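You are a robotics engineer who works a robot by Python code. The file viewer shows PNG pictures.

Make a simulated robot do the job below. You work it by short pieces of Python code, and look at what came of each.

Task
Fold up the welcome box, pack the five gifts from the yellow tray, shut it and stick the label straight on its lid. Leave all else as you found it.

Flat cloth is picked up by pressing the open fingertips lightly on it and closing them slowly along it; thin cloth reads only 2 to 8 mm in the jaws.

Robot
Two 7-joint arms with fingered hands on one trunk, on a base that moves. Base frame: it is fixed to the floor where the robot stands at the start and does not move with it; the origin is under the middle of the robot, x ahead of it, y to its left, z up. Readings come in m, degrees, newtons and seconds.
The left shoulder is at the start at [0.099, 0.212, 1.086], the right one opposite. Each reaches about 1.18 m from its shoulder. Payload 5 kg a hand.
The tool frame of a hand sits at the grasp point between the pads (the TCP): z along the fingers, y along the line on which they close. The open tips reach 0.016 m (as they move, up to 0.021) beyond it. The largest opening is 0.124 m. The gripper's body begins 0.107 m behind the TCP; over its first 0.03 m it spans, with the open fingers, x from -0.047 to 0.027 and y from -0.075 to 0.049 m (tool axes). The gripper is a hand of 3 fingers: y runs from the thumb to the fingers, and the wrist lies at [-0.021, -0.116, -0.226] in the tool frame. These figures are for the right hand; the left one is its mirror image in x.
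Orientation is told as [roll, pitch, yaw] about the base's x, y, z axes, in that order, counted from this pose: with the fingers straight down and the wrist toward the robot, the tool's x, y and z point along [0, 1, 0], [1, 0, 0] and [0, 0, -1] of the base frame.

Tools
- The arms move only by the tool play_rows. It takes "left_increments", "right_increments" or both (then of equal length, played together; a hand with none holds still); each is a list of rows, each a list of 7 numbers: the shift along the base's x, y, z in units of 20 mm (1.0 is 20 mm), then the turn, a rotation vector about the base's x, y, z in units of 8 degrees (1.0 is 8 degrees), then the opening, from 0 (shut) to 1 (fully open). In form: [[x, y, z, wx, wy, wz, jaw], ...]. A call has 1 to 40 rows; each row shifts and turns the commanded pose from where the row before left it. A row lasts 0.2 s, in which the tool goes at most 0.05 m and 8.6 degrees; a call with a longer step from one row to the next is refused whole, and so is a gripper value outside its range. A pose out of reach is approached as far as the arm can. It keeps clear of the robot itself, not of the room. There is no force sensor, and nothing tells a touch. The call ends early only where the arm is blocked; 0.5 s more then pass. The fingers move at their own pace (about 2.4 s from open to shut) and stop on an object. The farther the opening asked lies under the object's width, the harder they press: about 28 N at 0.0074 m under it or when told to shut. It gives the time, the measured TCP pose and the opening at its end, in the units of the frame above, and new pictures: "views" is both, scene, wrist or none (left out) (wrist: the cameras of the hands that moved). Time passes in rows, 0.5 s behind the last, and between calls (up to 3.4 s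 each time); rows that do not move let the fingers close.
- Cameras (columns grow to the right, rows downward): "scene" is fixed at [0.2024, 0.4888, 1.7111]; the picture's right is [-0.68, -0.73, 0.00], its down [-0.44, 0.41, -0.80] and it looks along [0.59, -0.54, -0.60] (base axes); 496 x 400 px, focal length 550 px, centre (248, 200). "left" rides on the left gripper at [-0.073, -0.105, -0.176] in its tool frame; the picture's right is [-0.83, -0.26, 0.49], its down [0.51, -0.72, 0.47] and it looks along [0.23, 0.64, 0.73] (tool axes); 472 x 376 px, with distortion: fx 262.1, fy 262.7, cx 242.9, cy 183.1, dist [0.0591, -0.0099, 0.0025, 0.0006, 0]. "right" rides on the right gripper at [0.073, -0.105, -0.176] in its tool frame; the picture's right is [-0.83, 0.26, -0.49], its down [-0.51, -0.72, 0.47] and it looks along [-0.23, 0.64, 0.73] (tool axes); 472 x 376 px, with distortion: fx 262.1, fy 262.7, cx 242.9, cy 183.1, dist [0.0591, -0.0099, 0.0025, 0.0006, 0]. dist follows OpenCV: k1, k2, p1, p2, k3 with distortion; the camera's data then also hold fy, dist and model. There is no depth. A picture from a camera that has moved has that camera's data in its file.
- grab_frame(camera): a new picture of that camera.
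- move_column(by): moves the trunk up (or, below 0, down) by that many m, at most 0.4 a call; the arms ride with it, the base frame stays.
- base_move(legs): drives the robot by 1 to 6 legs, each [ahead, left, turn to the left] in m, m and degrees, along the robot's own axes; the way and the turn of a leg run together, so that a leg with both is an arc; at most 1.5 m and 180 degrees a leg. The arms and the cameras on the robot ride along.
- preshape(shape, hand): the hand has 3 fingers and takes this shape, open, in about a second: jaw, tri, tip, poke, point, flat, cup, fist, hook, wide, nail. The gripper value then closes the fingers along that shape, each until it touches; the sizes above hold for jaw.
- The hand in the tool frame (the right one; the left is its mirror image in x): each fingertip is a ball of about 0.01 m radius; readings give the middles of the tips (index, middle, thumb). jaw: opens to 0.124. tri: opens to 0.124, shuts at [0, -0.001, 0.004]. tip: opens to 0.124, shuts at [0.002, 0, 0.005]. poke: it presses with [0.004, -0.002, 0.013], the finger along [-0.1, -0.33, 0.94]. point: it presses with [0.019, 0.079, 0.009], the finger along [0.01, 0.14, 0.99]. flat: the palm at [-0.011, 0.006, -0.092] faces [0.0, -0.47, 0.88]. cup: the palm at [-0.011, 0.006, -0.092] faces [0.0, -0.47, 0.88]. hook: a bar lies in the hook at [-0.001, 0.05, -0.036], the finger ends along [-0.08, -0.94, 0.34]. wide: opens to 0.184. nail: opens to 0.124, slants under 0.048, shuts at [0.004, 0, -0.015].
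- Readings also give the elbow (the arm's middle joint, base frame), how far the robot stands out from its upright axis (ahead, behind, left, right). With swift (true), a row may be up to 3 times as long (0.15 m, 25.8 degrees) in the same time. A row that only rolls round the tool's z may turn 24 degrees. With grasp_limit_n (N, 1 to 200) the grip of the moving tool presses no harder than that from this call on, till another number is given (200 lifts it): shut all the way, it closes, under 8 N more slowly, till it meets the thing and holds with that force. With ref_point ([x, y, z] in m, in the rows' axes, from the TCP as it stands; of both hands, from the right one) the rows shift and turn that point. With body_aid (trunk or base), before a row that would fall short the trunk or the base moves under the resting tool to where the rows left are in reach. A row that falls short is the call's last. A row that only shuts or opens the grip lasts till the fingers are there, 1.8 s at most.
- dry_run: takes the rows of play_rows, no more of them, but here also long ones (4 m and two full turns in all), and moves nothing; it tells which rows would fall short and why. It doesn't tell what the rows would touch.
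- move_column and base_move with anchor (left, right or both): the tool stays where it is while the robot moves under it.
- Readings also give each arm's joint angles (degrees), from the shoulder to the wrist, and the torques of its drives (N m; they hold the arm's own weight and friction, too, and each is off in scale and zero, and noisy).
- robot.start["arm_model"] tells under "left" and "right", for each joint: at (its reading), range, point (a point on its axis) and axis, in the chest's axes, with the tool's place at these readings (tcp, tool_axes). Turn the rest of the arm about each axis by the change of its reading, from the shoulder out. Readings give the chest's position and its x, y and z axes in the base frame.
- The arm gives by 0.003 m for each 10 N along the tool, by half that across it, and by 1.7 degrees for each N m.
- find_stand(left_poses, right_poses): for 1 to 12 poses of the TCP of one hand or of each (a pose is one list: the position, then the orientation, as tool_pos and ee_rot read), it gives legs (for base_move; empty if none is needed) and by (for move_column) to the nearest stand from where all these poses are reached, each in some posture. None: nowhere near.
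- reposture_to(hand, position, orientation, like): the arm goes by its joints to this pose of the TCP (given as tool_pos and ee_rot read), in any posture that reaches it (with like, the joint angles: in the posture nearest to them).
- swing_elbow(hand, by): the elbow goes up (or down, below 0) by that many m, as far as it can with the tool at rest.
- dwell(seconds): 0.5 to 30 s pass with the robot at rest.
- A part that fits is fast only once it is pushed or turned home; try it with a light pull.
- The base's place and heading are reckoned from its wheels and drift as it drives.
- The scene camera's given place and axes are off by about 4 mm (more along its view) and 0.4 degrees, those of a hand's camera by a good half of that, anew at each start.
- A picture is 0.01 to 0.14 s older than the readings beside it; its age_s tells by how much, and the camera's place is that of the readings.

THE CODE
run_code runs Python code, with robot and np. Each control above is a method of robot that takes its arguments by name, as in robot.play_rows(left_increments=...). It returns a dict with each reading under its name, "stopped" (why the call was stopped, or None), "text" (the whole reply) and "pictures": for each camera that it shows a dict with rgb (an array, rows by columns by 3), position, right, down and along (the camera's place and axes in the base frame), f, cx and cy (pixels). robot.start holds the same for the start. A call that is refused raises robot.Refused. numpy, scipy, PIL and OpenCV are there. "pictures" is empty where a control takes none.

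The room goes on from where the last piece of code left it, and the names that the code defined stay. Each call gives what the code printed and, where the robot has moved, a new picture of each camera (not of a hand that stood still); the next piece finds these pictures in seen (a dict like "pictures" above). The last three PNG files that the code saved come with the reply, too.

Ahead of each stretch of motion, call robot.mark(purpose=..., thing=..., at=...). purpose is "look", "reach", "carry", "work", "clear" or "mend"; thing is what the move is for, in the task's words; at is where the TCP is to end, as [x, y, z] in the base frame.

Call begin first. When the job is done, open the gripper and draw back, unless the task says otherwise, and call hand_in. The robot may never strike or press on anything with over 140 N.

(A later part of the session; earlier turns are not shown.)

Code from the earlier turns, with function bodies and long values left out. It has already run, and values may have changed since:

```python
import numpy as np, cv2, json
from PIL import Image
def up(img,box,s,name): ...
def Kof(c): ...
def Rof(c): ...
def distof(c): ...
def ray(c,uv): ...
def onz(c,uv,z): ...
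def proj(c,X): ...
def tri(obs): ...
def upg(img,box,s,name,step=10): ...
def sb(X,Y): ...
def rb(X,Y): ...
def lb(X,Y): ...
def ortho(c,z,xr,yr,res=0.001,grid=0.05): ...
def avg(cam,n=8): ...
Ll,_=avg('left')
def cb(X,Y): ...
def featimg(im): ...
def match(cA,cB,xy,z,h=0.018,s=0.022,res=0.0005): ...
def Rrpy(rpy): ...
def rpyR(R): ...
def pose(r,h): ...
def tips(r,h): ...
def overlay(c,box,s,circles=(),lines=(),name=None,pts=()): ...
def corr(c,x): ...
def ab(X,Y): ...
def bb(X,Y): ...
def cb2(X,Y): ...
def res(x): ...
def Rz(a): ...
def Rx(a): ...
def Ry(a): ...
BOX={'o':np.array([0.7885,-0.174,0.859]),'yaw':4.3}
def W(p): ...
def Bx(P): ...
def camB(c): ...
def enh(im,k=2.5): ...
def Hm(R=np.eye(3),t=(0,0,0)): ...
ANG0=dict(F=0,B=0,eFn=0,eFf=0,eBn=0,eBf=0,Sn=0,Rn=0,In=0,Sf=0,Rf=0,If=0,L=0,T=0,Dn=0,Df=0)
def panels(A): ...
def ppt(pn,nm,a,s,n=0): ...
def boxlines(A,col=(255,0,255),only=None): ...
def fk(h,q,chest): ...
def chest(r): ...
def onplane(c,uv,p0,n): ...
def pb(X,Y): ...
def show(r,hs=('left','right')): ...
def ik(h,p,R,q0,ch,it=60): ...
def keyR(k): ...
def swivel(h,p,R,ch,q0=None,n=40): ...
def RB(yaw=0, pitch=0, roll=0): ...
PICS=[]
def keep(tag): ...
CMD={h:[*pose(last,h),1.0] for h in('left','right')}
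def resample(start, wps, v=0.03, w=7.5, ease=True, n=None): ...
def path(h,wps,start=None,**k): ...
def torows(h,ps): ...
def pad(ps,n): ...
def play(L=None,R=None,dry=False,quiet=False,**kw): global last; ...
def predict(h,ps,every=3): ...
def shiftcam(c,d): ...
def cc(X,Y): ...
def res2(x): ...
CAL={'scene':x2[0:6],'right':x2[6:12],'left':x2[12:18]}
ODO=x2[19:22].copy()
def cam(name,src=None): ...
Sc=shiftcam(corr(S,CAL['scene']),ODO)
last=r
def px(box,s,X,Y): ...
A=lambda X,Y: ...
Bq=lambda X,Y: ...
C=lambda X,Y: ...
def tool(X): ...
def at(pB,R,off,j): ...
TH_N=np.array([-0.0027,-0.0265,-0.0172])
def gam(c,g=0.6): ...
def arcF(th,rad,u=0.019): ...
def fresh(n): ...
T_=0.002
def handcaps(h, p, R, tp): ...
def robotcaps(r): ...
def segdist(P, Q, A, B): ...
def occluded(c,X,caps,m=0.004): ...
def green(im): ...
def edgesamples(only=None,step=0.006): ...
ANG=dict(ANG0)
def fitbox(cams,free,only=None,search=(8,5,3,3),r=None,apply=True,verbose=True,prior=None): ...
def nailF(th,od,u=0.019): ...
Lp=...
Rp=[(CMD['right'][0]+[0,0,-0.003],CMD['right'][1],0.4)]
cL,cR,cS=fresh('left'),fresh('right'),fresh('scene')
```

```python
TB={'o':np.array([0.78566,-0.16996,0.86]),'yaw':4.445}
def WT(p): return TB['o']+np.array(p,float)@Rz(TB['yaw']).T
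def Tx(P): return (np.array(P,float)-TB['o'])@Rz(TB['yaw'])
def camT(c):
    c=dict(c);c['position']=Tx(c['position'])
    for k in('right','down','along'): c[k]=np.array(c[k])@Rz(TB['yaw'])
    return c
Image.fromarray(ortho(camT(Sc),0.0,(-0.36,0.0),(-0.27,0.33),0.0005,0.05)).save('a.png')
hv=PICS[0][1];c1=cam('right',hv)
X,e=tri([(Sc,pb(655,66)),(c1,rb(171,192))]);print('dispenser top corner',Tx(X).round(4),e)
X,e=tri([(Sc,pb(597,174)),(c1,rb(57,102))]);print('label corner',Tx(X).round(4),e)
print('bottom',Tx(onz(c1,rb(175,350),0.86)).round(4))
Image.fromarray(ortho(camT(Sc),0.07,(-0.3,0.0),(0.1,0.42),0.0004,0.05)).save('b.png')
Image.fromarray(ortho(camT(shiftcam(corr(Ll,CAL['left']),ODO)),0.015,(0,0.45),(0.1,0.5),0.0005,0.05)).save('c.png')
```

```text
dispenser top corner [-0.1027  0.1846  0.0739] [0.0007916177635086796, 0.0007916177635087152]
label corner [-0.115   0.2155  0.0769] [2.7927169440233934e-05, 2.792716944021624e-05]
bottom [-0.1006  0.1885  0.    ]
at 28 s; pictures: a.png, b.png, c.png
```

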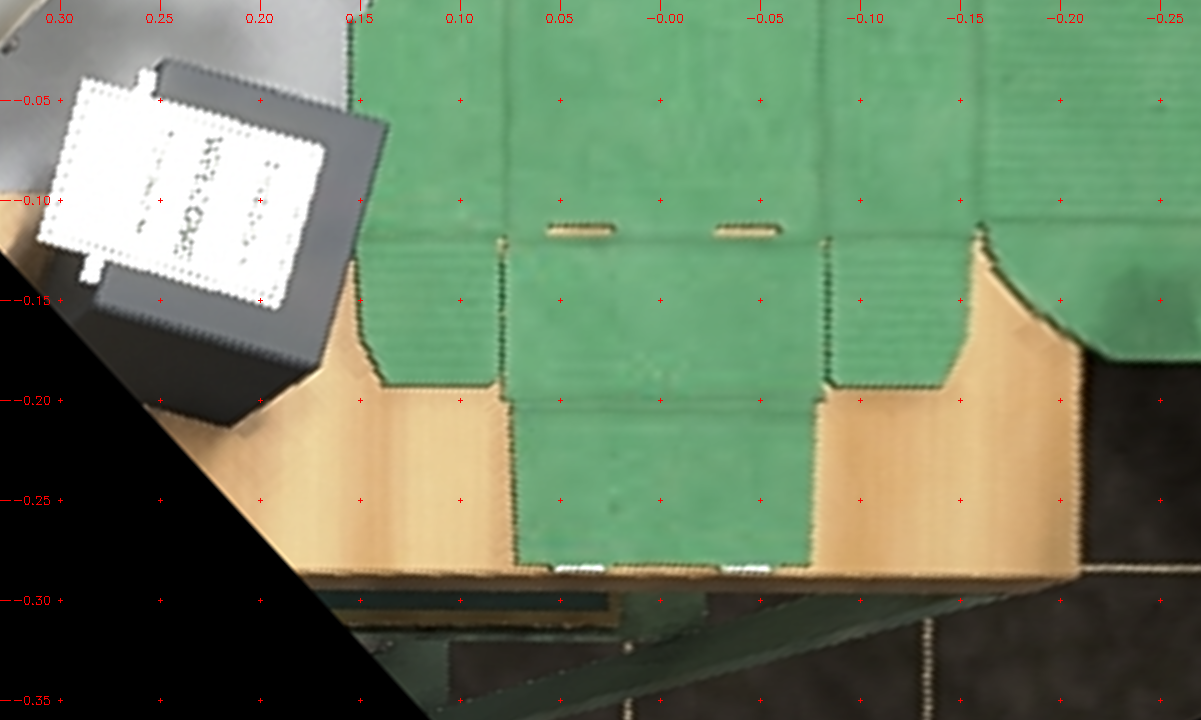

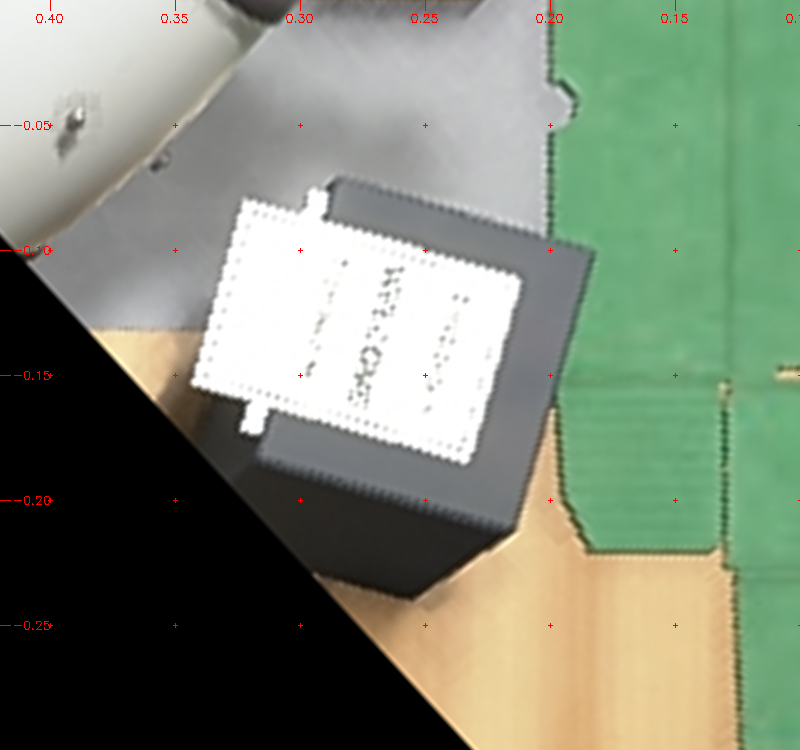

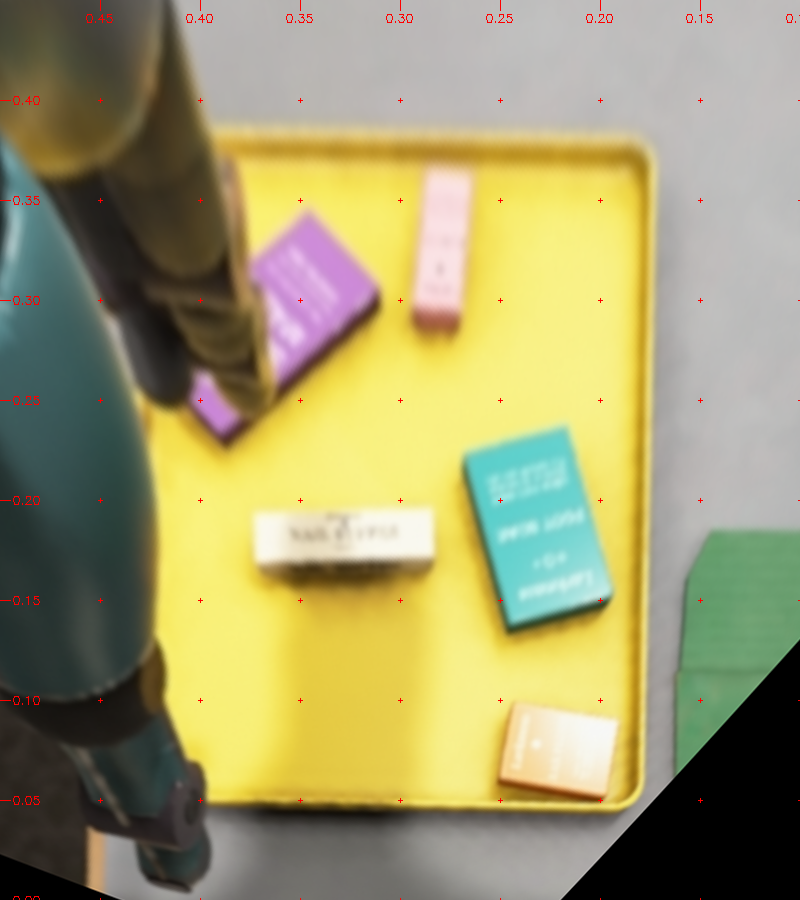

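```python
def boxmove(h,o_new,yaw_new,dz=0):
    Rd=Rz(yaw_new-BOX['yaw']);p,R,j=CMD[h]
    return (o_new+Rd@(p-BOX['o'])+[0,0,dz],Rd@R,j)
o1=WT([-0.035,-0.015,0]);o1[2]=BOX['o'][2]
g=boxmove('right',o1,4.0,0.0048)
robot.mark(purpose='work',thing='welcome box blank (slide it over the table edge)',at=g[0].tolist())
Rp=[(CMD['right'][0]+[0,0,0.0048],CMD['right'][1],0.4)]
Rp+=path('right',[g],start=Rp[0],v=0.012)
play(None,Rp);BOX['o']=o1;BOX['yaw']=4.0
cL,cR,cS=fresh('left'),fresh('right'),fresh('scene')
fitbox([cS,cR,cL],['x','y','yaw','F']);print(Tx(BOX['o']),BOX['yaw'],Bx(tips(last,'right')))
```

```text
t 30.1 stopped None
right W [ 0.686  -0.2213  0.8794] B [-0.1023 -0.0424  0.0194] rpy [-0.3, -0.9, 36.6] w 0.0507 jaw q [74.5, 59.4, -64.3, 130.9, 47.4, -61.8, 33.6] elb [0.3898, -0.6975, 1.0828]
   tipsB [[-0.08, -0.0156, 0.0165], [-0.0659, -0.0353, 0.0149], [-0.1319, -0.0625, 0.0157]] tau [21.83, 14.52, 11.7, 4.25, -0.17, 0.48, 0.2]
   err mm [ 1.6 -1.4  2.6] deg [-0.3 -0.1 -0. ] tool tips [[0.0093, 0.0336, 0.0034], [-0.0149, 0.0339, 0.0052], [0.0004, -0.0358, 0.0032]]
fit {'x': (11.4, 0.2), 'y': (6.1, 0.1), 'yaw': (0.5, 0.1), 'F': (-0.6, 0.1)} n [307, 89, 152] med 0.51
[-2.31626546e-02 -9.78747685e-03 -4.24181448e-05] 4.544440154497547 [[-0.05664171 -0.00780871  0.01652196]
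 [-0.04351644 -0.02815359  0.01485362]
 [-0.11073361 -0.05218174  0.01567844]]
at 30 s; pictures: scene, right
```

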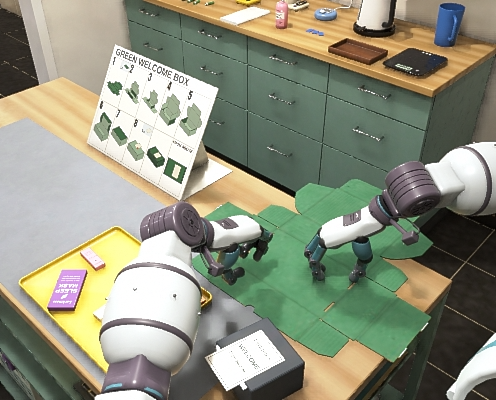

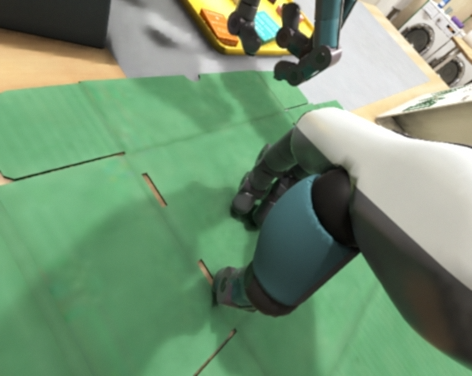

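```python
TIPO=np.array([[0.0091,0.071,0.0046],[-0.0155,0.0715,0.0056],[0.0003,-0.0722,0.0027]])
Rg=RB(10,1.3,-12)
print('tips rel',((TIPO@Rg.T)@Rz(BOX['yaw'])).round(4))
g=at([-0.098,-0.05,0.0125],Rg,TIPO[2],1.0)
robot.mark(purpose='mend',thing='welcome box blank (press it with the pads)',at=g[0].tolist())
up1=(CMD['right'][0]+[0.004,0,0.01],CMD['right'][1],0.52)
Rp=[up1]+path('right',[(g[0]+[0,0,0.01],Rg,1.0)],start=up1,n=6)+[(g[0]+[0,0,0.004],Rg,1.0),(g[0]+[0,0,-0.003],Rg,1.0)]
play(None,Rp);
```

```text
tips rel [[ 0.0687  0.0202 -0.0048]
 [ 0.0733 -0.0037 -0.0006]
 [-0.071  -0.0128 -0.0043]]
t 32.4 stopped None
right W [ 0.7404 -0.2212  0.8756] B [-0.026  -0.0377  0.0156] rpy [-11.9, -1.3, 14.3] w 0.1155 jaw q [76.8, 47.9, -66.7, 127.7, 27.3, -86.4, 52.2] elb [0.4523, -0.6341, 1.0409]
   tipsB [[0.0424, -0.0187, 0.0108], [0.0467, -0.0405, 0.0152], [-0.0978, -0.0515, 0.0123]] tau [26.65, 9.5, 12.01, 3.74, -0.64, 0.26, 0.21]
   err mm [ 1.1 -0.5  1.8] deg [ 0.1  0.  -0.2] tool tips [[0.0083, 0.0705, 0.0048], [-0.0143, 0.0711, 0.0051], [-0.001, -0.0731, 0.0019]]
at 32 s; pictures: scene, right
```

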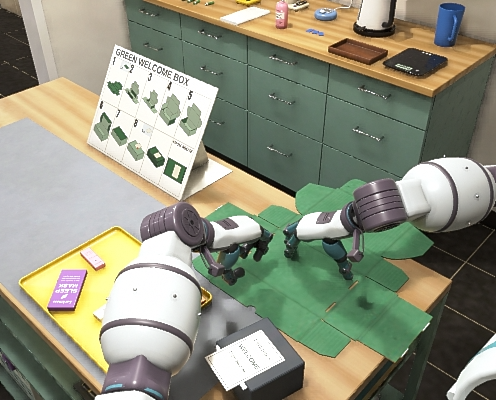

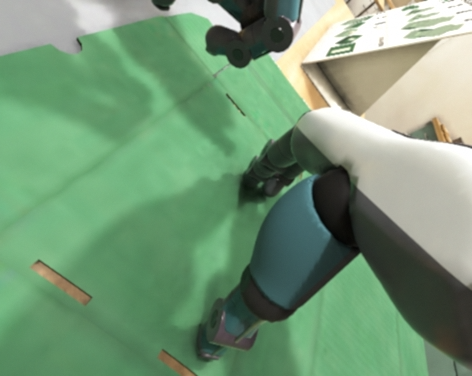

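```python
cL,cR,cS=fresh('left'),fresh('right'),fresh('scene')
fitbox([cS,cR,cL],['x','y','yaw','F'])
tgt=WT([-0.2045,-0.015,0]);d=tgt-BOX['o'];d[2]=0;print(d)
robot.mark(purpose='work',thing='welcome box blank (slide it over the table edge)',at=(CMD['right'][0]+d).tolist())
before=last
r=robot.base_move(legs=[[float(d[0]),float(d[1]),0]]);last=r;show(r);print(r['robot x, y, heading'],r['stands out'],r['text'][:200] if r['stopped'] else '')
```

```text
fit {'x': (-0.5, 0.1), 'y': (-1.1, 0.1), 'yaw': (0.3, 0.1), 'F': (-1.3, 0.1)} n [302, 72, 129] med 0.5
[-0.17986502 -0.0181397   0.        ]
t 34.6 stopped None
left W [ 0.6247 -0.0886  0.9127] B [-0.1297  0.1053  0.0527] rpy [-0.1, -13.7, -87.3] w 0.031 nail q [79.4, 38.9, -56.2, 98.4, 96.7, -62.4, -44.2] elb [0.322, 0.3849, 1.0346]
   tipsB [[-0.1348, 0.0845, 0.0734], [-0.1163, 0.1218, 0.1071], [-0.1317, 0.1344, 0.0636]] tau [37.08, 3.74, 15.04, 7.34, 1.27, 0.88, 0.22]
right W [ 0.5618 -0.2375  0.875 ] B [-0.2049 -0.0378  0.015 ] rpy [-11.9, -1.3, 14.3] w 0.1166 jaw q [76.7, 47.9, -66.8, 127.6, 27.1, -86.3, 52.3] elb [0.2743, -0.652, 1.0389]
   tipsB [[-0.1353, -0.0182, 0.012], [-0.1323, -0.0432, 0.0152], [-0.2768, -0.0499, 0.0113]] tau [25.92, 9.77, 10.98, 4.41, -0.54, 0.1, 0.18]
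[-0.0655, -0.1049, 0.2] [0.773, 0.26, 0.585, 0.632]
at 35 s; pictures: scene, right, left
```

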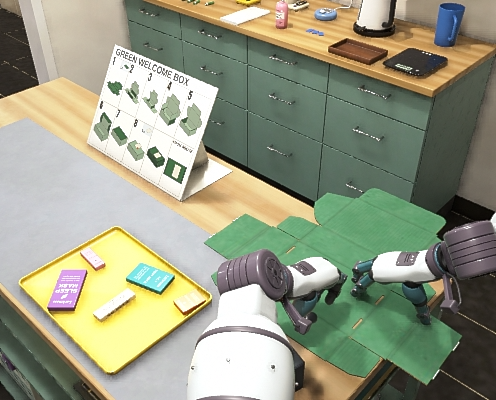

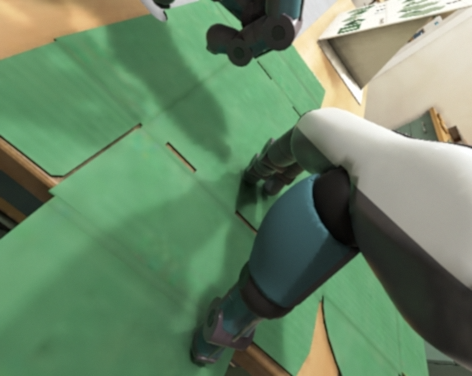

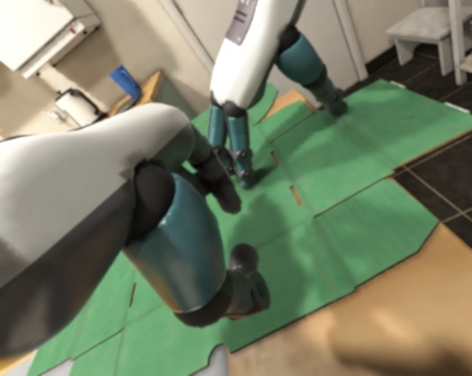

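```python
for h in('left','right'):
    p0,R0_=pose(before,h);p1,R1_=pose(last,h);dR=Rz(last['robot x, y, heading'][2]-before['robot x, y, heading'][2])
    CMD[h][0]=p1+(CMD[h][0]-p0);CMD[h][1]=R1_@R0_.T@CMD[h][1]
cL,cR,cS=fresh('left'),fresh('right'),fresh('scene')
Image.fromarray(ortho(camT(cS),0.002,(-0.42,0.3),(-0.45,0.25),0.0007,0.05)).save('a.png')
up(cS['rgb'],(190,170,496,400),4,'b.png')
```

```text
at 35 s; pictures: a.png, b.png
```

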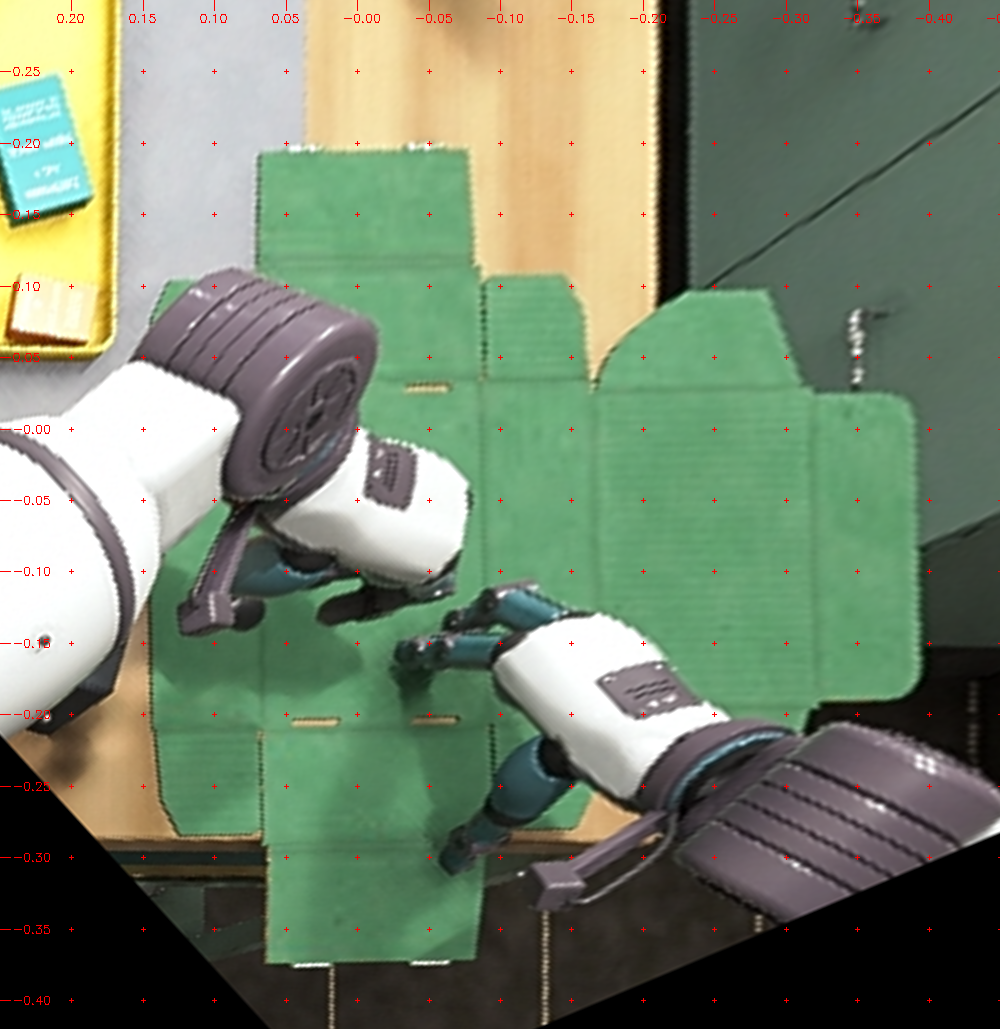

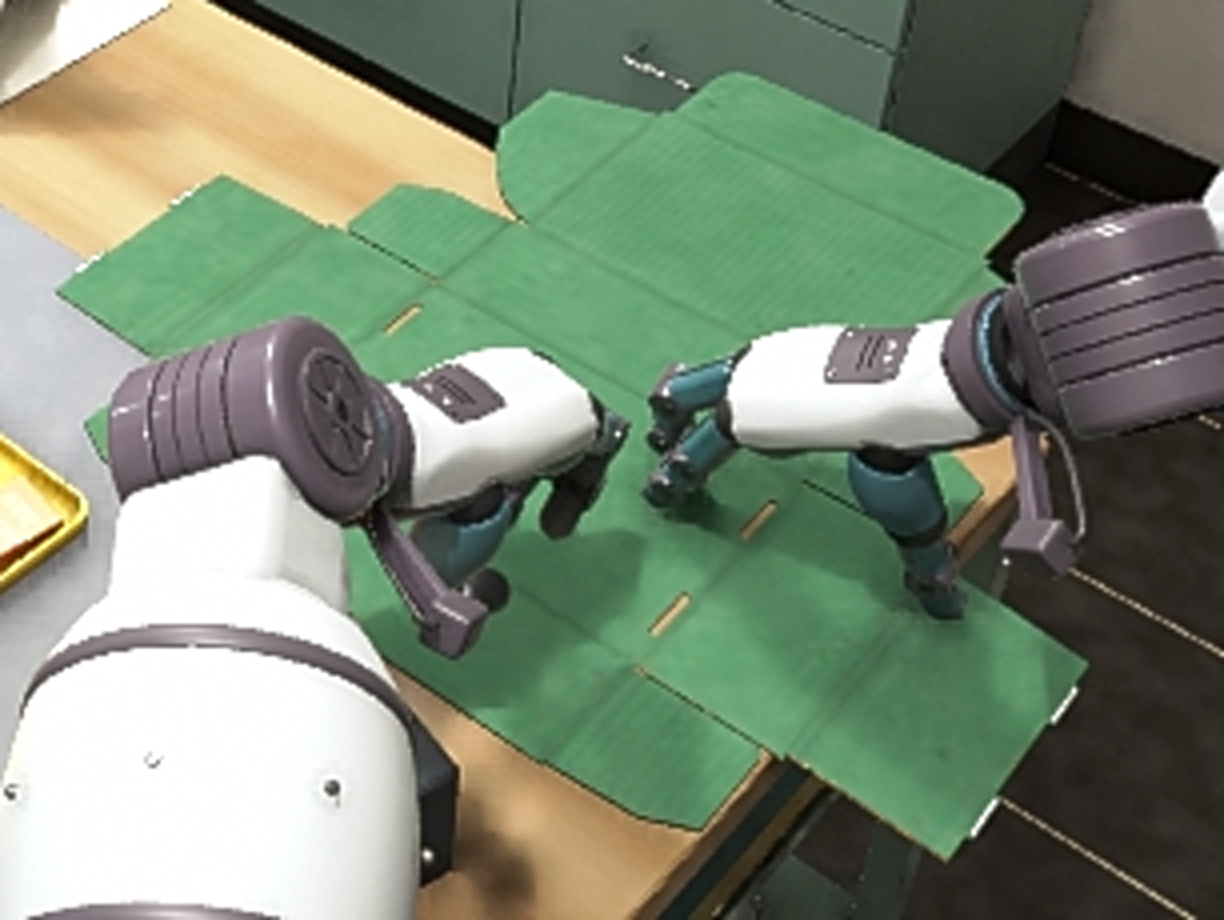

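```python
BOX['o']=WT([-0.089,-0.009,0]);BOX['o'][2]=0.86;BOX['yaw']=4.0;ANG['F']=0
oS,yS,_=fitbox([cS],['x','y','yaw'])
oR,yR,_=fitbox([cR],['x','y','yaw'],apply=False);oL,yL,_=fitbox([cL],['x','y','yaw'],apply=False)
oW,yW,_=fitbox([cL,cR],['x','y','yaw'],apply=False)
def reanchor(oS,yS,oW,yW):
    # move the scene camera and the table frame so that the scene view agrees with the wrist views
    global ODO
    Rd=Rz(yW-yS);o=np.array([0.1,-0.09,0]);f=lambda P: oW+Rd@(P-oS)
    n=f(o+[ODO[0],ODO[1],0])-o;ODO=np.array([n[0],n[1],ODO[2]+np.radians(yW-yS)])
    TB['o']=f(TB['o']);TB['yaw']+=yW-yS;BOX['o']=oW.copy();BOX['yaw']=yW
print(Tx(oS),yS,Tx(oW),yW)
overlay(gam(cL),(0,0,472,376),2.2,lines=boxlines(ANG),name='a.png')
overlay(gam(cR),(0,0,472,376),2.2,lines=boxlines(ANG),name='b.png')
overlay(cS,(250,230,496,400),4.5,[(t,0.01) for t in np.r_[tips(last,'right'),tips(last,'left')]],name='c.png');
```

```text
fit {'x': (0.6, 0.3), 'y': (-1.1, 0.3), 'yaw': (1.6, 0.1)} n [303] med 0.62
fit {'x': (0.7, 0.2), 'y': (0.8, 0.3), 'yaw': (-0.6, 0.1)} n [109] med 0.48
fit {'x': (2.0, 0.3), 'y': (-0.1, 0.2), 'yaw': (-1.0, 0.1)} n [159] med 0.68
fit {'x': (0.6, 0.2), 'y': (0.3, 0.2), 'yaw': (-0.7, 0.1)} n [157, 107] med 0.74
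[-0.08844768 -0.01012569  0.        ] 5.594001706121014 [-0.08780174 -0.00986316  0.        ] 4.8596573583918135
at 35 s; pictures: a.png, b.png, c.png
```

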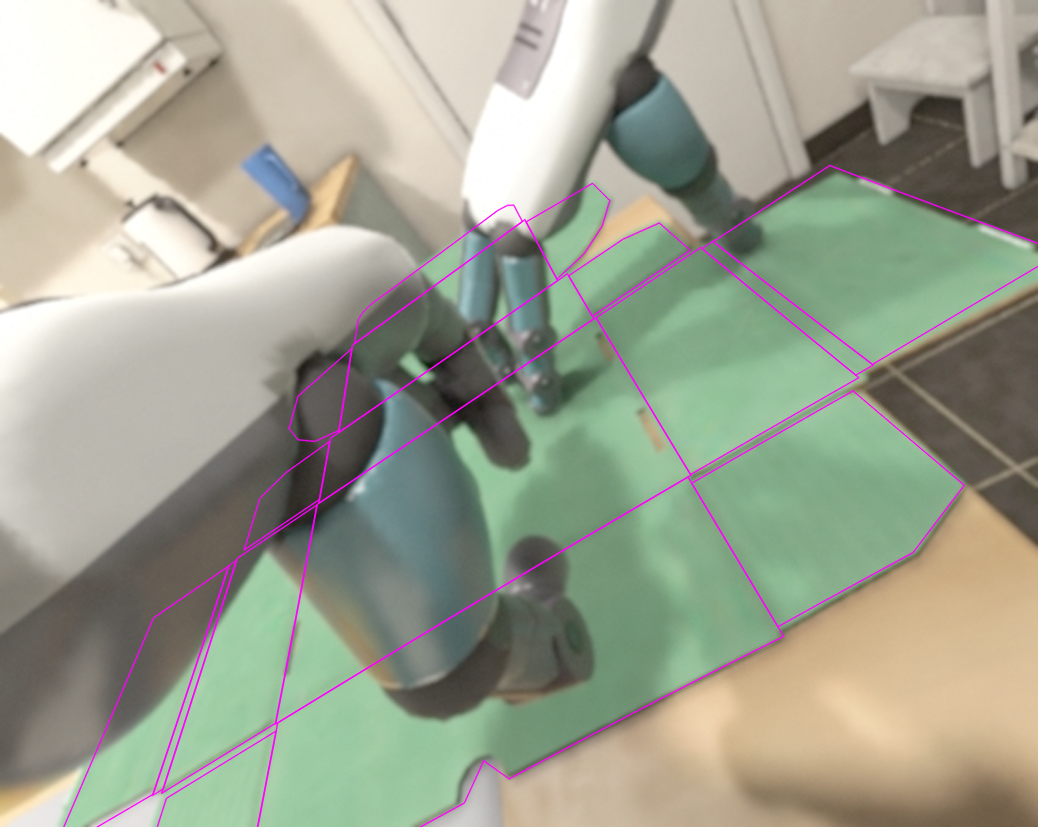

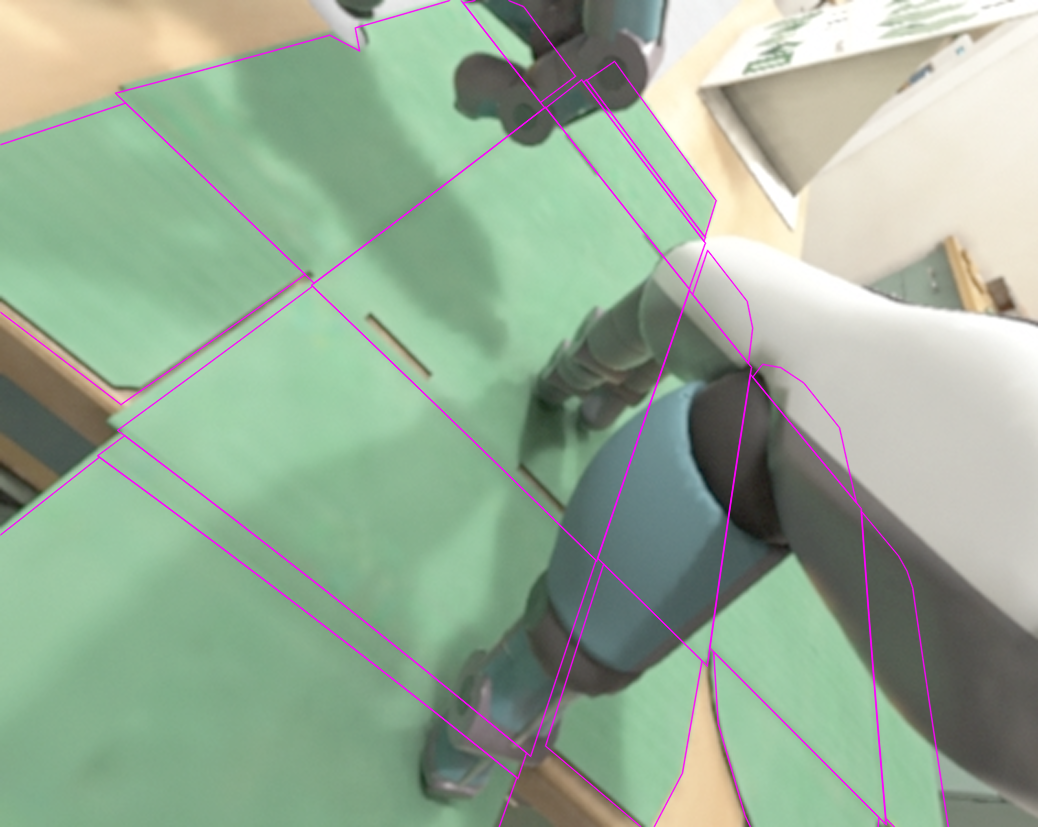

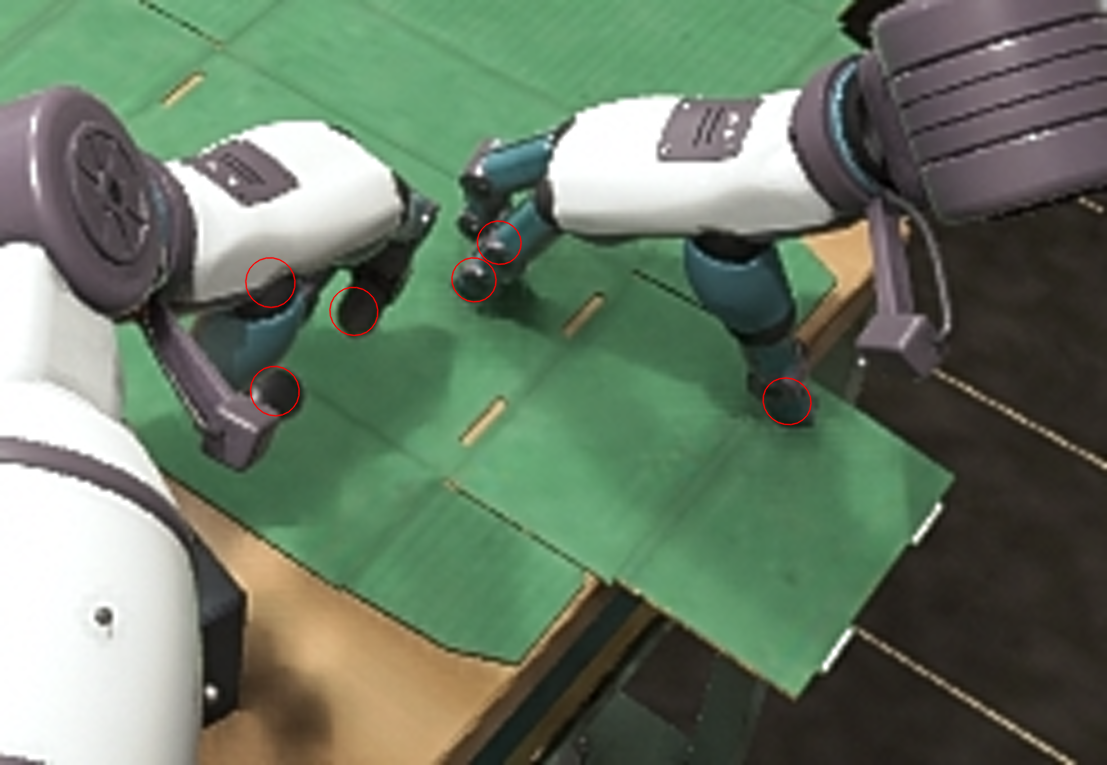

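```python
BOX['yaw']=5.0
fitbox([cS,cL,cR],['x','y','yaw','F','eFn','In','L','T','Dn','Df','eBn','Sf','eBf'],search=(6,4,3,3));print(Tx(BOX['o']),BOX['yaw'])
oS,yS,_=fitbox([cS],['x','y','yaw'],apply=False,search=(3,3));oW,yW,_=fitbox([cL,cR],['x','y','yaw'],apply=False,search=(4,3))
overlay(gam(cR),(0,0,472,376),2.2,lines=boxlines(ANG),name='b.png')
overlay(cS,(190,170,496,400),4,lines=boxlines(ANG),name='c.png');
```

```text
fit {'x': (-0.2, 0.2), 'y': (0.8, 0.1), 'yaw': (0.3, 0.1), 'F': (0.4, 0.2), 'eFn': (1.1, 0.6), 'In': (-3.4, 0.4), 'L': (2.1, 0.4), 'T': (-3.7, 1.4), 'Dn': (-1.2, 0.7), 'Df': (1.4, 1.6), 'eBn': (1.1, 0.5), 'Sf': (0.1, 0.2), 'eBf': (0.3, 0.9)} n [304, 174, 104] med 0.5
[-0.08857075 -0.00932088  0.        ] 5.294282864245174
fit {'x': (-0.4, 0.3), 'y': (-0.1, 0.3), 'yaw': (0.3, 0.1)} n [308] med 0.27
fit {'x': (0.2, 0.2), 'y': (-0.4, 0.2), 'yaw': (-0.2, 0.1)} n [174, 105] med 0.73
at 35 s; pictures: b.png, c.png
```

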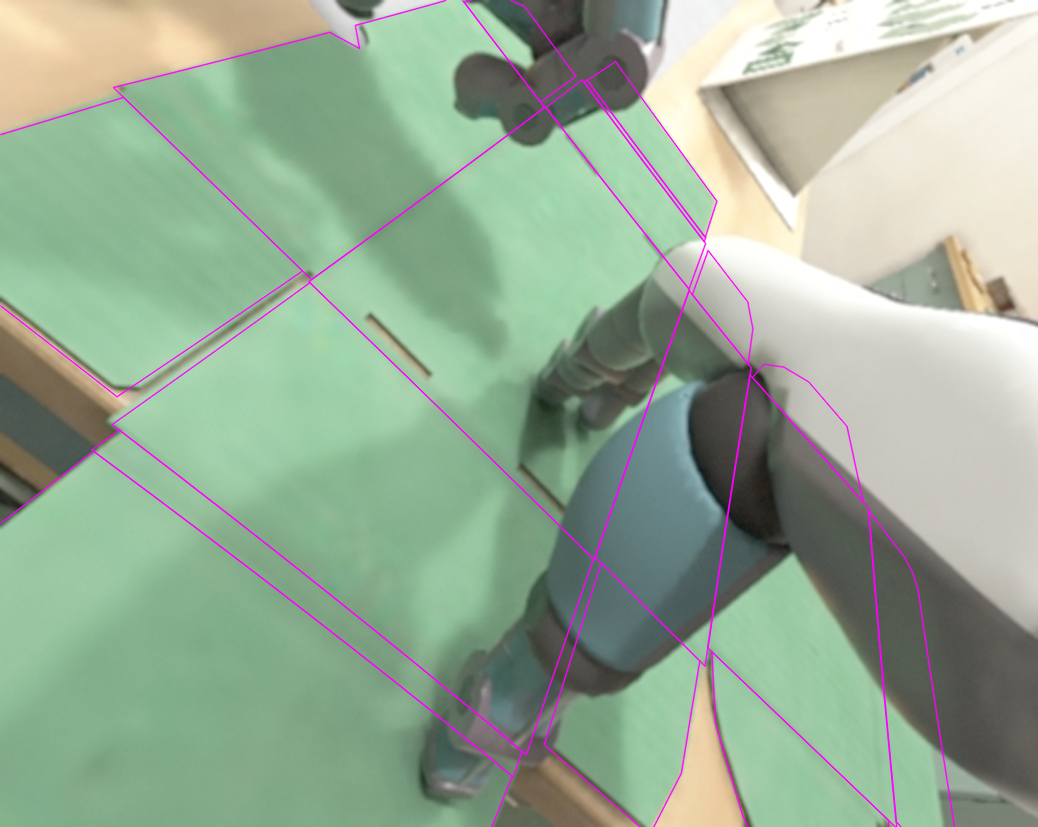

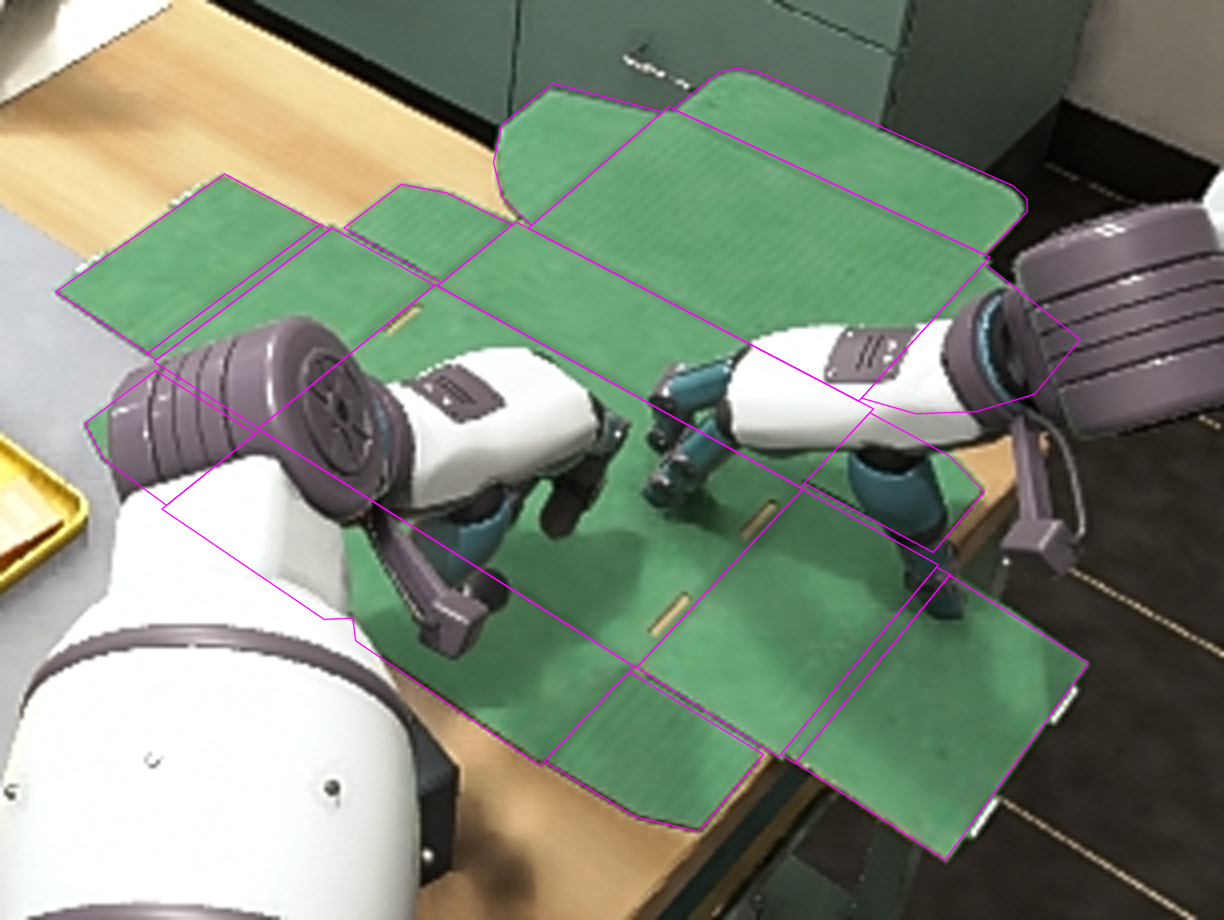

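```python
ANG.update(ANG0)
SHAPE={'left':'nail','right':'jaw'}
TIPTAB={'jaw':([0,0.4,1],[[[.008,.01,.005],[-.016,.01,.005],[0,-.011,.004]],[[.0086,.033,.0048],[-.0148,.0338,.0045],[0,-.0351,.0033]],TIPO.tolist()]),
 'nail':([0,0.25,0.39,0.5,1],[[[.004,.01,-.015],[-.0127,-.004,-.057],[.003,-.011,-.016]],[[.0043,.0252,-.0151],[-.0127,-.0037,-.0569],[.0027,-.0265,-.0172]],[[.0043,.034,-.015],[-.0127,-.0037,-.0569],[.0027,-.035,-.017]],[[.002,.04,.0],[-.0127,-.0037,-.0569],[.001,-.041,0]],[[.0012,.0707,.0032],[-.0134,-.003,-.054],[0,-.071,.002]]])}
def tipsfor(h,j,shape=None):
    js,T=TIPTAB[shape or SHAPE[h]];T=np.array(T);out=np.array([[np.interp(j,js,T[:,a,b]) for b in range(3)] for a in range(3)])
    if h=='left': out[:,0]*=-1
    return out
def polydist(M,poly,X):
    Q=(X-M[:3,3])@M[:3,:3];pl=np.array(poly);A=pl[None];B=np.roll(pl,-1,0)[None];P=Q[:,None,:2]
    t=np.clip(((P-A)*(B-A)).sum(-1)/((B-A)**2).sum(-1),0,1);d=np.linalg.norm(P-A-(B-A)*t[...,None],axis=-1).min(1)
    cr=((A[...,1]>P[...,1])!=(B[...,1]>P[...,1]))&(P[...,0]<(B[...,0]-A[...,0])*(P[...,1]-A[...,1])/(B[...,1]-A[...,1]+1e-12)+A[...,0])
    d[cr.sum(1)%2==1]=0
    return np.hypot(d,Q[:,2])
STAT={'table':((0.6,0.125,-0.1),(0.888,0.335,0.1),-0.45),'dispenser':((-0.1435,0.253,0.037),(0.0585,0.054,0.037),15.3),'label':((-0.1335,0.277,0.076),(0.038,0.057,0.001),15.3),'tray':((0.215,0.31,0.008),(0.17,0.137,0.008),0),'card':((0.55,-0.09,0.14),(0.2,0.1,0.14),0)}
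def statdist(X):
    out={}
    for k,(c,hs,a) in STAT.items():
        q=np.abs((Tx(X)-c)@Rz(a))-hs;out[k]=np.linalg.norm(np.maximum(q,0),axis=1)+np.minimum(q.max(1),0)
    return out
def capsat(h,a,shape=None,q=None):
    caps=handcaps(h,a[0],a[1],tipsfor(h,a[2],shape))
    if q is not None:
        pts=fk(h,q,chest(last))[2];caps+=[(pts[3],pts[5]+(pts[3]-pts[5])*0.25,.06,'fore')]
    return caps
def clear(h,a,A=None,other=None,shape=None,q=None,thr=0.012):
    caps=capsat(h,a,shape,q);X=np.concatenate([np.linspace(c[0],c[1],5) for c in caps]);rad=np.repeat([c[2] for c in caps],5);nm=np.repeat([c[3] for c in caps],5);out={}
    ds=statdist(X)
    for k,(M,poly) in panels({**ANG,**(A or {})}).items(): ds[k]=polydist(M,poly,Bx(X))-T_/2
    if other is not None:
        for c in other:
            d=segdist(X,X,c[0],c[1])-c[2];ds['hand']=np.minimum(ds.get('hand',9),d)
    for k,d in ds.items():
        d=d-rad;i=d.argmin()
        if d[i]<thr: out[k]=(str(nm[i]),int(round(d[i]*1000)))
    return out
def check(L=None,R=None,A=None,every=1,thr=0.008,arms=True):
    ps={'left':L or [tuple(CMD['left'])],'right':R or [tuple(CMD['right'])]};n=max(map(len,ps.values()));ps={h:pad(list(x),n) for h,x in ps.items()}
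    qs={h:np.array(last[h+'_joint angles']) for h in ps};ch=chest(last)
    for i in range(n):
        es={}
        for h in ps: qs[h],es[h],_=ik(h,ps[h][i][0],ps[h][i][1],qs[h],ch)
        if i%every and i<n-1: continue
        Ai=A(i) if callable(A) else (A[min(i,len(A)-1)] if isinstance(A,list) else A)
        s=''
        for h,o,mv in(('left','right',L),('right','left',R)):
            c=clear(h,ps[h][i],Ai,capsat(o,ps[o][i],q=qs[o]),q=qs[h],thr=thr)
            if es[h]>0.002: c['IK']=round(es[h],3)
            if c and (mv or i==0 or Ai): s+=' %s %s'%(h[0].upper(),str(c).replace("'",''))
        if s: print(i,s)
    for h in ps: print(h,'end q',qs[h].round(0),'elbow',fk(h,qs[h],ch)[2][3].round(2))
Rh=RB(0,-8,3)
print(((TIPO@Rh.T)@Rz(BOX['yaw'])).round(4))
w0=(CMD['right'][0]+[0.005,-0.003,0.03],RB(8,-1,-8),1.0)
w1=at([0.19,-0.095,0.04],Rh,TIPO[1],1.0);w2=at([0.209,-0.095,0.026],Rh,TIPO[1],1.0);w3=at([0.207,-0.095,0.0125],Rh,TIPO[1],1.0)
Rp=path('right',[w0,w1,w2],v=0.04)+path('right',[w3],start=w2,v=0.008)
check(None,Rp);play(None,Rp,dry=True);
```

```text
[[ 0.0697  0.0093 -0.014 ]
 [ 0.0699 -0.0152 -0.0163]
 [-0.0719  0.0004  0.0074]]
10  R {table: (mid2, 2), eBf: (mid2, 6), Sf: (idx2, 5), Rf: (idx2, 3), If: (idx2, 3)}
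left end q [ 80.  39. -56.  98.  97. -62. -44.] elbow [0.33 0.38 1.03]
right end q [ 89.  30. -59.  75.  50. -73.  34.] elbow [ 0.39 -0.53  1.07]
11 rows: every row is in reach
right fingertips at the last pose, as now bent (base frame): [[0.913, -0.239, 0.877], [0.914, -0.263, 0.875], [0.771, -0.259, 0.899]]
at 35 s; pictures: scene, right
```

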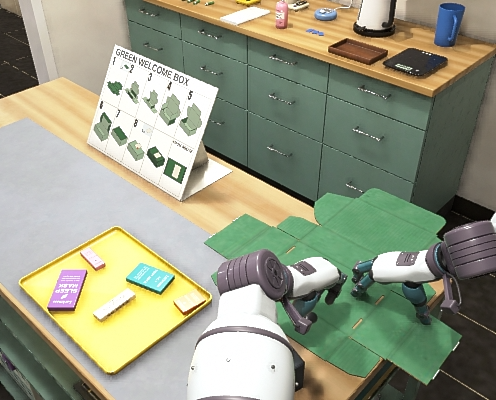

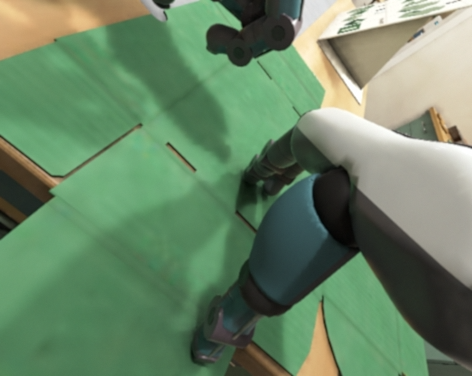

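```python
robot.mark(purpose='reach',thing='welcome box blank (far edge)',at=Rp[-1][0].tolist())
play(None,Rp);
```

```text
t 37.3 stopped None
right W [ 0.844  -0.2519  0.89  ] B [ 0.1392 -0.079   0.03  ] rpy [3.1, 8.3, 5.1] w 0.1179 jaw q [89.0, 29.4, -57.7, 74.6, 49.3, -73.7, 33.1] elb [0.3926, -0.5249, 1.0693]
   tipsB [[0.2069, -0.0715, 0.016], [0.2083, -0.0955, 0.014], [0.0681, -0.0785, 0.0386]] tau [46.08, 5.84, 14.61, 6.2, -0.28, 1.13, 0.22]
   err mm [2.1 1.  1.2] deg [ 0.1  0.3 -0.2] tool tips [[0.0075, 0.069, 0.0045], [-0.0166, 0.0707, 0.005], [0.0001, -0.0716, 0.0018]]
at 37 s; pictures: scene, right
```

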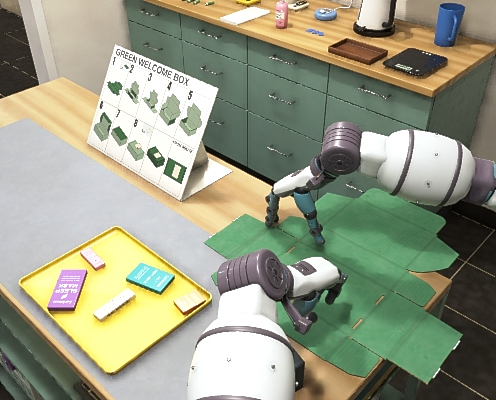

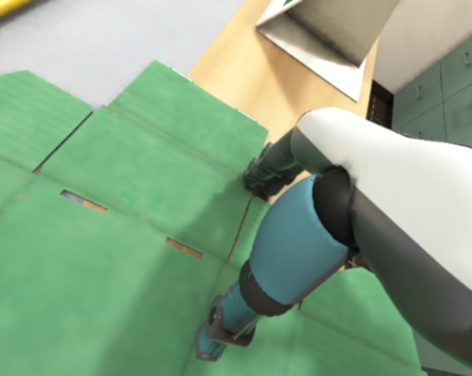

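```python
ut=Rz(4.0)@np.array([1,0,0.])
p0=CMD['right'][0]+[0,0,-0.0012]
robot.mark(purpose='work',thing='welcome box blank (pull it over the table edge)',at=(p0-ut*0.13).tolist())
Rp=[(p0-ut*d,Rh,1.0) for d in(0.003,0.01,0.018,0.028,0.04)]
play(None,Rp);BOX['o']=BOX['o']-ut*0.025
cL,cR,cS=fresh('left'),fresh('right'),fresh('scene')
fitbox([cS,cR],['x','y','yaw']);print(Tx(BOX['o']),BOX['yaw'],Bx(tips(last,'right')))
```

```text
t 38.7 stopped None
right W [ 0.8044 -0.255   0.8894] B [ 0.0995 -0.0784  0.0294] rpy [3.0, 8.0, 4.9] w 0.1182 jaw q [86.8, 33.5, -58.1, 83.4, 48.9, -75.4, 37.4] elb [0.3706, -0.5563, 1.0629]
   tipsB [[0.1673, -0.0711, 0.0157], [0.1706, -0.0949, 0.0135], [0.0284, -0.0777, 0.0376]] tau [43.94, 5.97, 14.55, 6.44, -0.25, 0.73, 0.2]
   err mm [2.4 0.7 1.8] deg [ 0.   0.  -0.4] tool tips [[0.0075, 0.069, 0.0045], [-0.0163, 0.0727, 0.005], [0.0001, -0.0716, 0.0018]]
fit {'x': (1.2, 0.3), 'y': (1.1, 0.2), 'yaw': (-0.7, 0.1)} n [318, 113] med 0.96
[-0.11225863 -0.00811978  0.        ] 4.616905762148242 [[ 0.19183526 -0.07042964  0.01573566]
 [ 0.19537367 -0.09415366  0.01349279]
 [ 0.05296383 -0.07864706  0.03758994]]
at 39 s; pictures: scene, right
```

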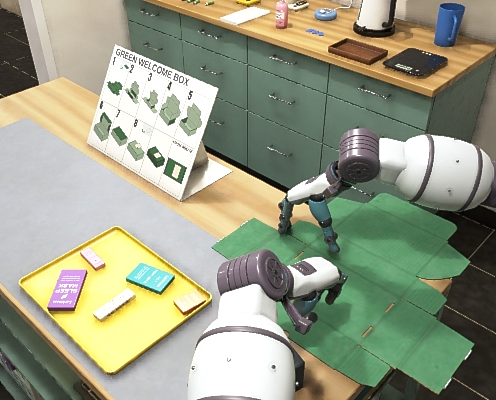

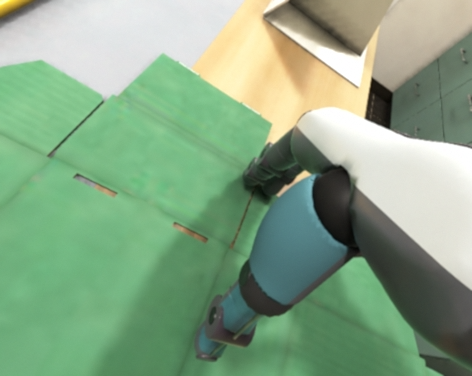

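```python
vt=Rz(4.0)@np.array([0,1,0.])
g=(CMD['right'][0]-ut*0.0925+vt*0.006,Rh,1.0)
Rp=path('right',[g],v=0.016)
play(None,Rp);BOX['o']=BOX['o']-ut*0.0925+vt*0.006
cL,cR,cS=fresh('left'),fresh('right'),fresh('scene')
fitbox([cS,cR,cL],['x','y','yaw']);fitbox([cS,cR,cL],['x','y','yaw','F','Sn','eFn','L'],search=(6,4,3));print(Tx(BOX['o']),BOX['yaw'],Bx(tips(last,'right')))
overlay(cS,(190,170,496,400),4,lines=boxlines(ANG),name='c.png');
```

```text
t 40.5 stopped None
right W [ 0.711  -0.2554  0.8893] B [ 0.031  -0.0714  0.0293] rpy [3.0, 7.9, 4.9] w 0.1181 jaw q [81.8, 40.7, -57.5, 100.5, 47.4, -79.4, 45.9] elb [0.3253, -0.6052, 1.0523]
   tipsB [[0.0987, -0.0633, 0.0158], [0.1023, -0.087, 0.0135], [-0.0402, -0.0715, 0.0374]] tau [37.79, 7.83, 15.06, 5.88, -0.44, 0.84, 0.22]
   err mm [1.7 0.8 1.7] deg [ 0.  -0.1 -0.4] tool tips [[0.0075, 0.069, 0.0045], [-0.0163, 0.0727, 0.005], [0.0001, -0.0716, 0.0018]]
fit {'x': (-4.5, 0.9), 'y': (2.2, 0.2), 'yaw': (-1.3, 0.1)} n [111, 25, 100] med 0.86
fit {'x': (-4.9, 1.2), 'y': (-0.7, 0.4), 'yaw': (0.1, 0.1), 'F': (-0.7, 0.6), 'Sn': (-1.0, 0.5), 'eFn': (-1.3, 5.3), 'L': (-0.3, 0.1)} n [107, 23, 104] med 0.74
[-0.21399187  0.00077051  0.        ] 3.446753399441355 [[ 0.20187487 -0.06839732  0.01575394]
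 [ 0.20590093 -0.09204403  0.01351704]
 [ 0.06316229 -0.07944996  0.03736574]]
at 41 s; pictures: scene, right, c.png
```

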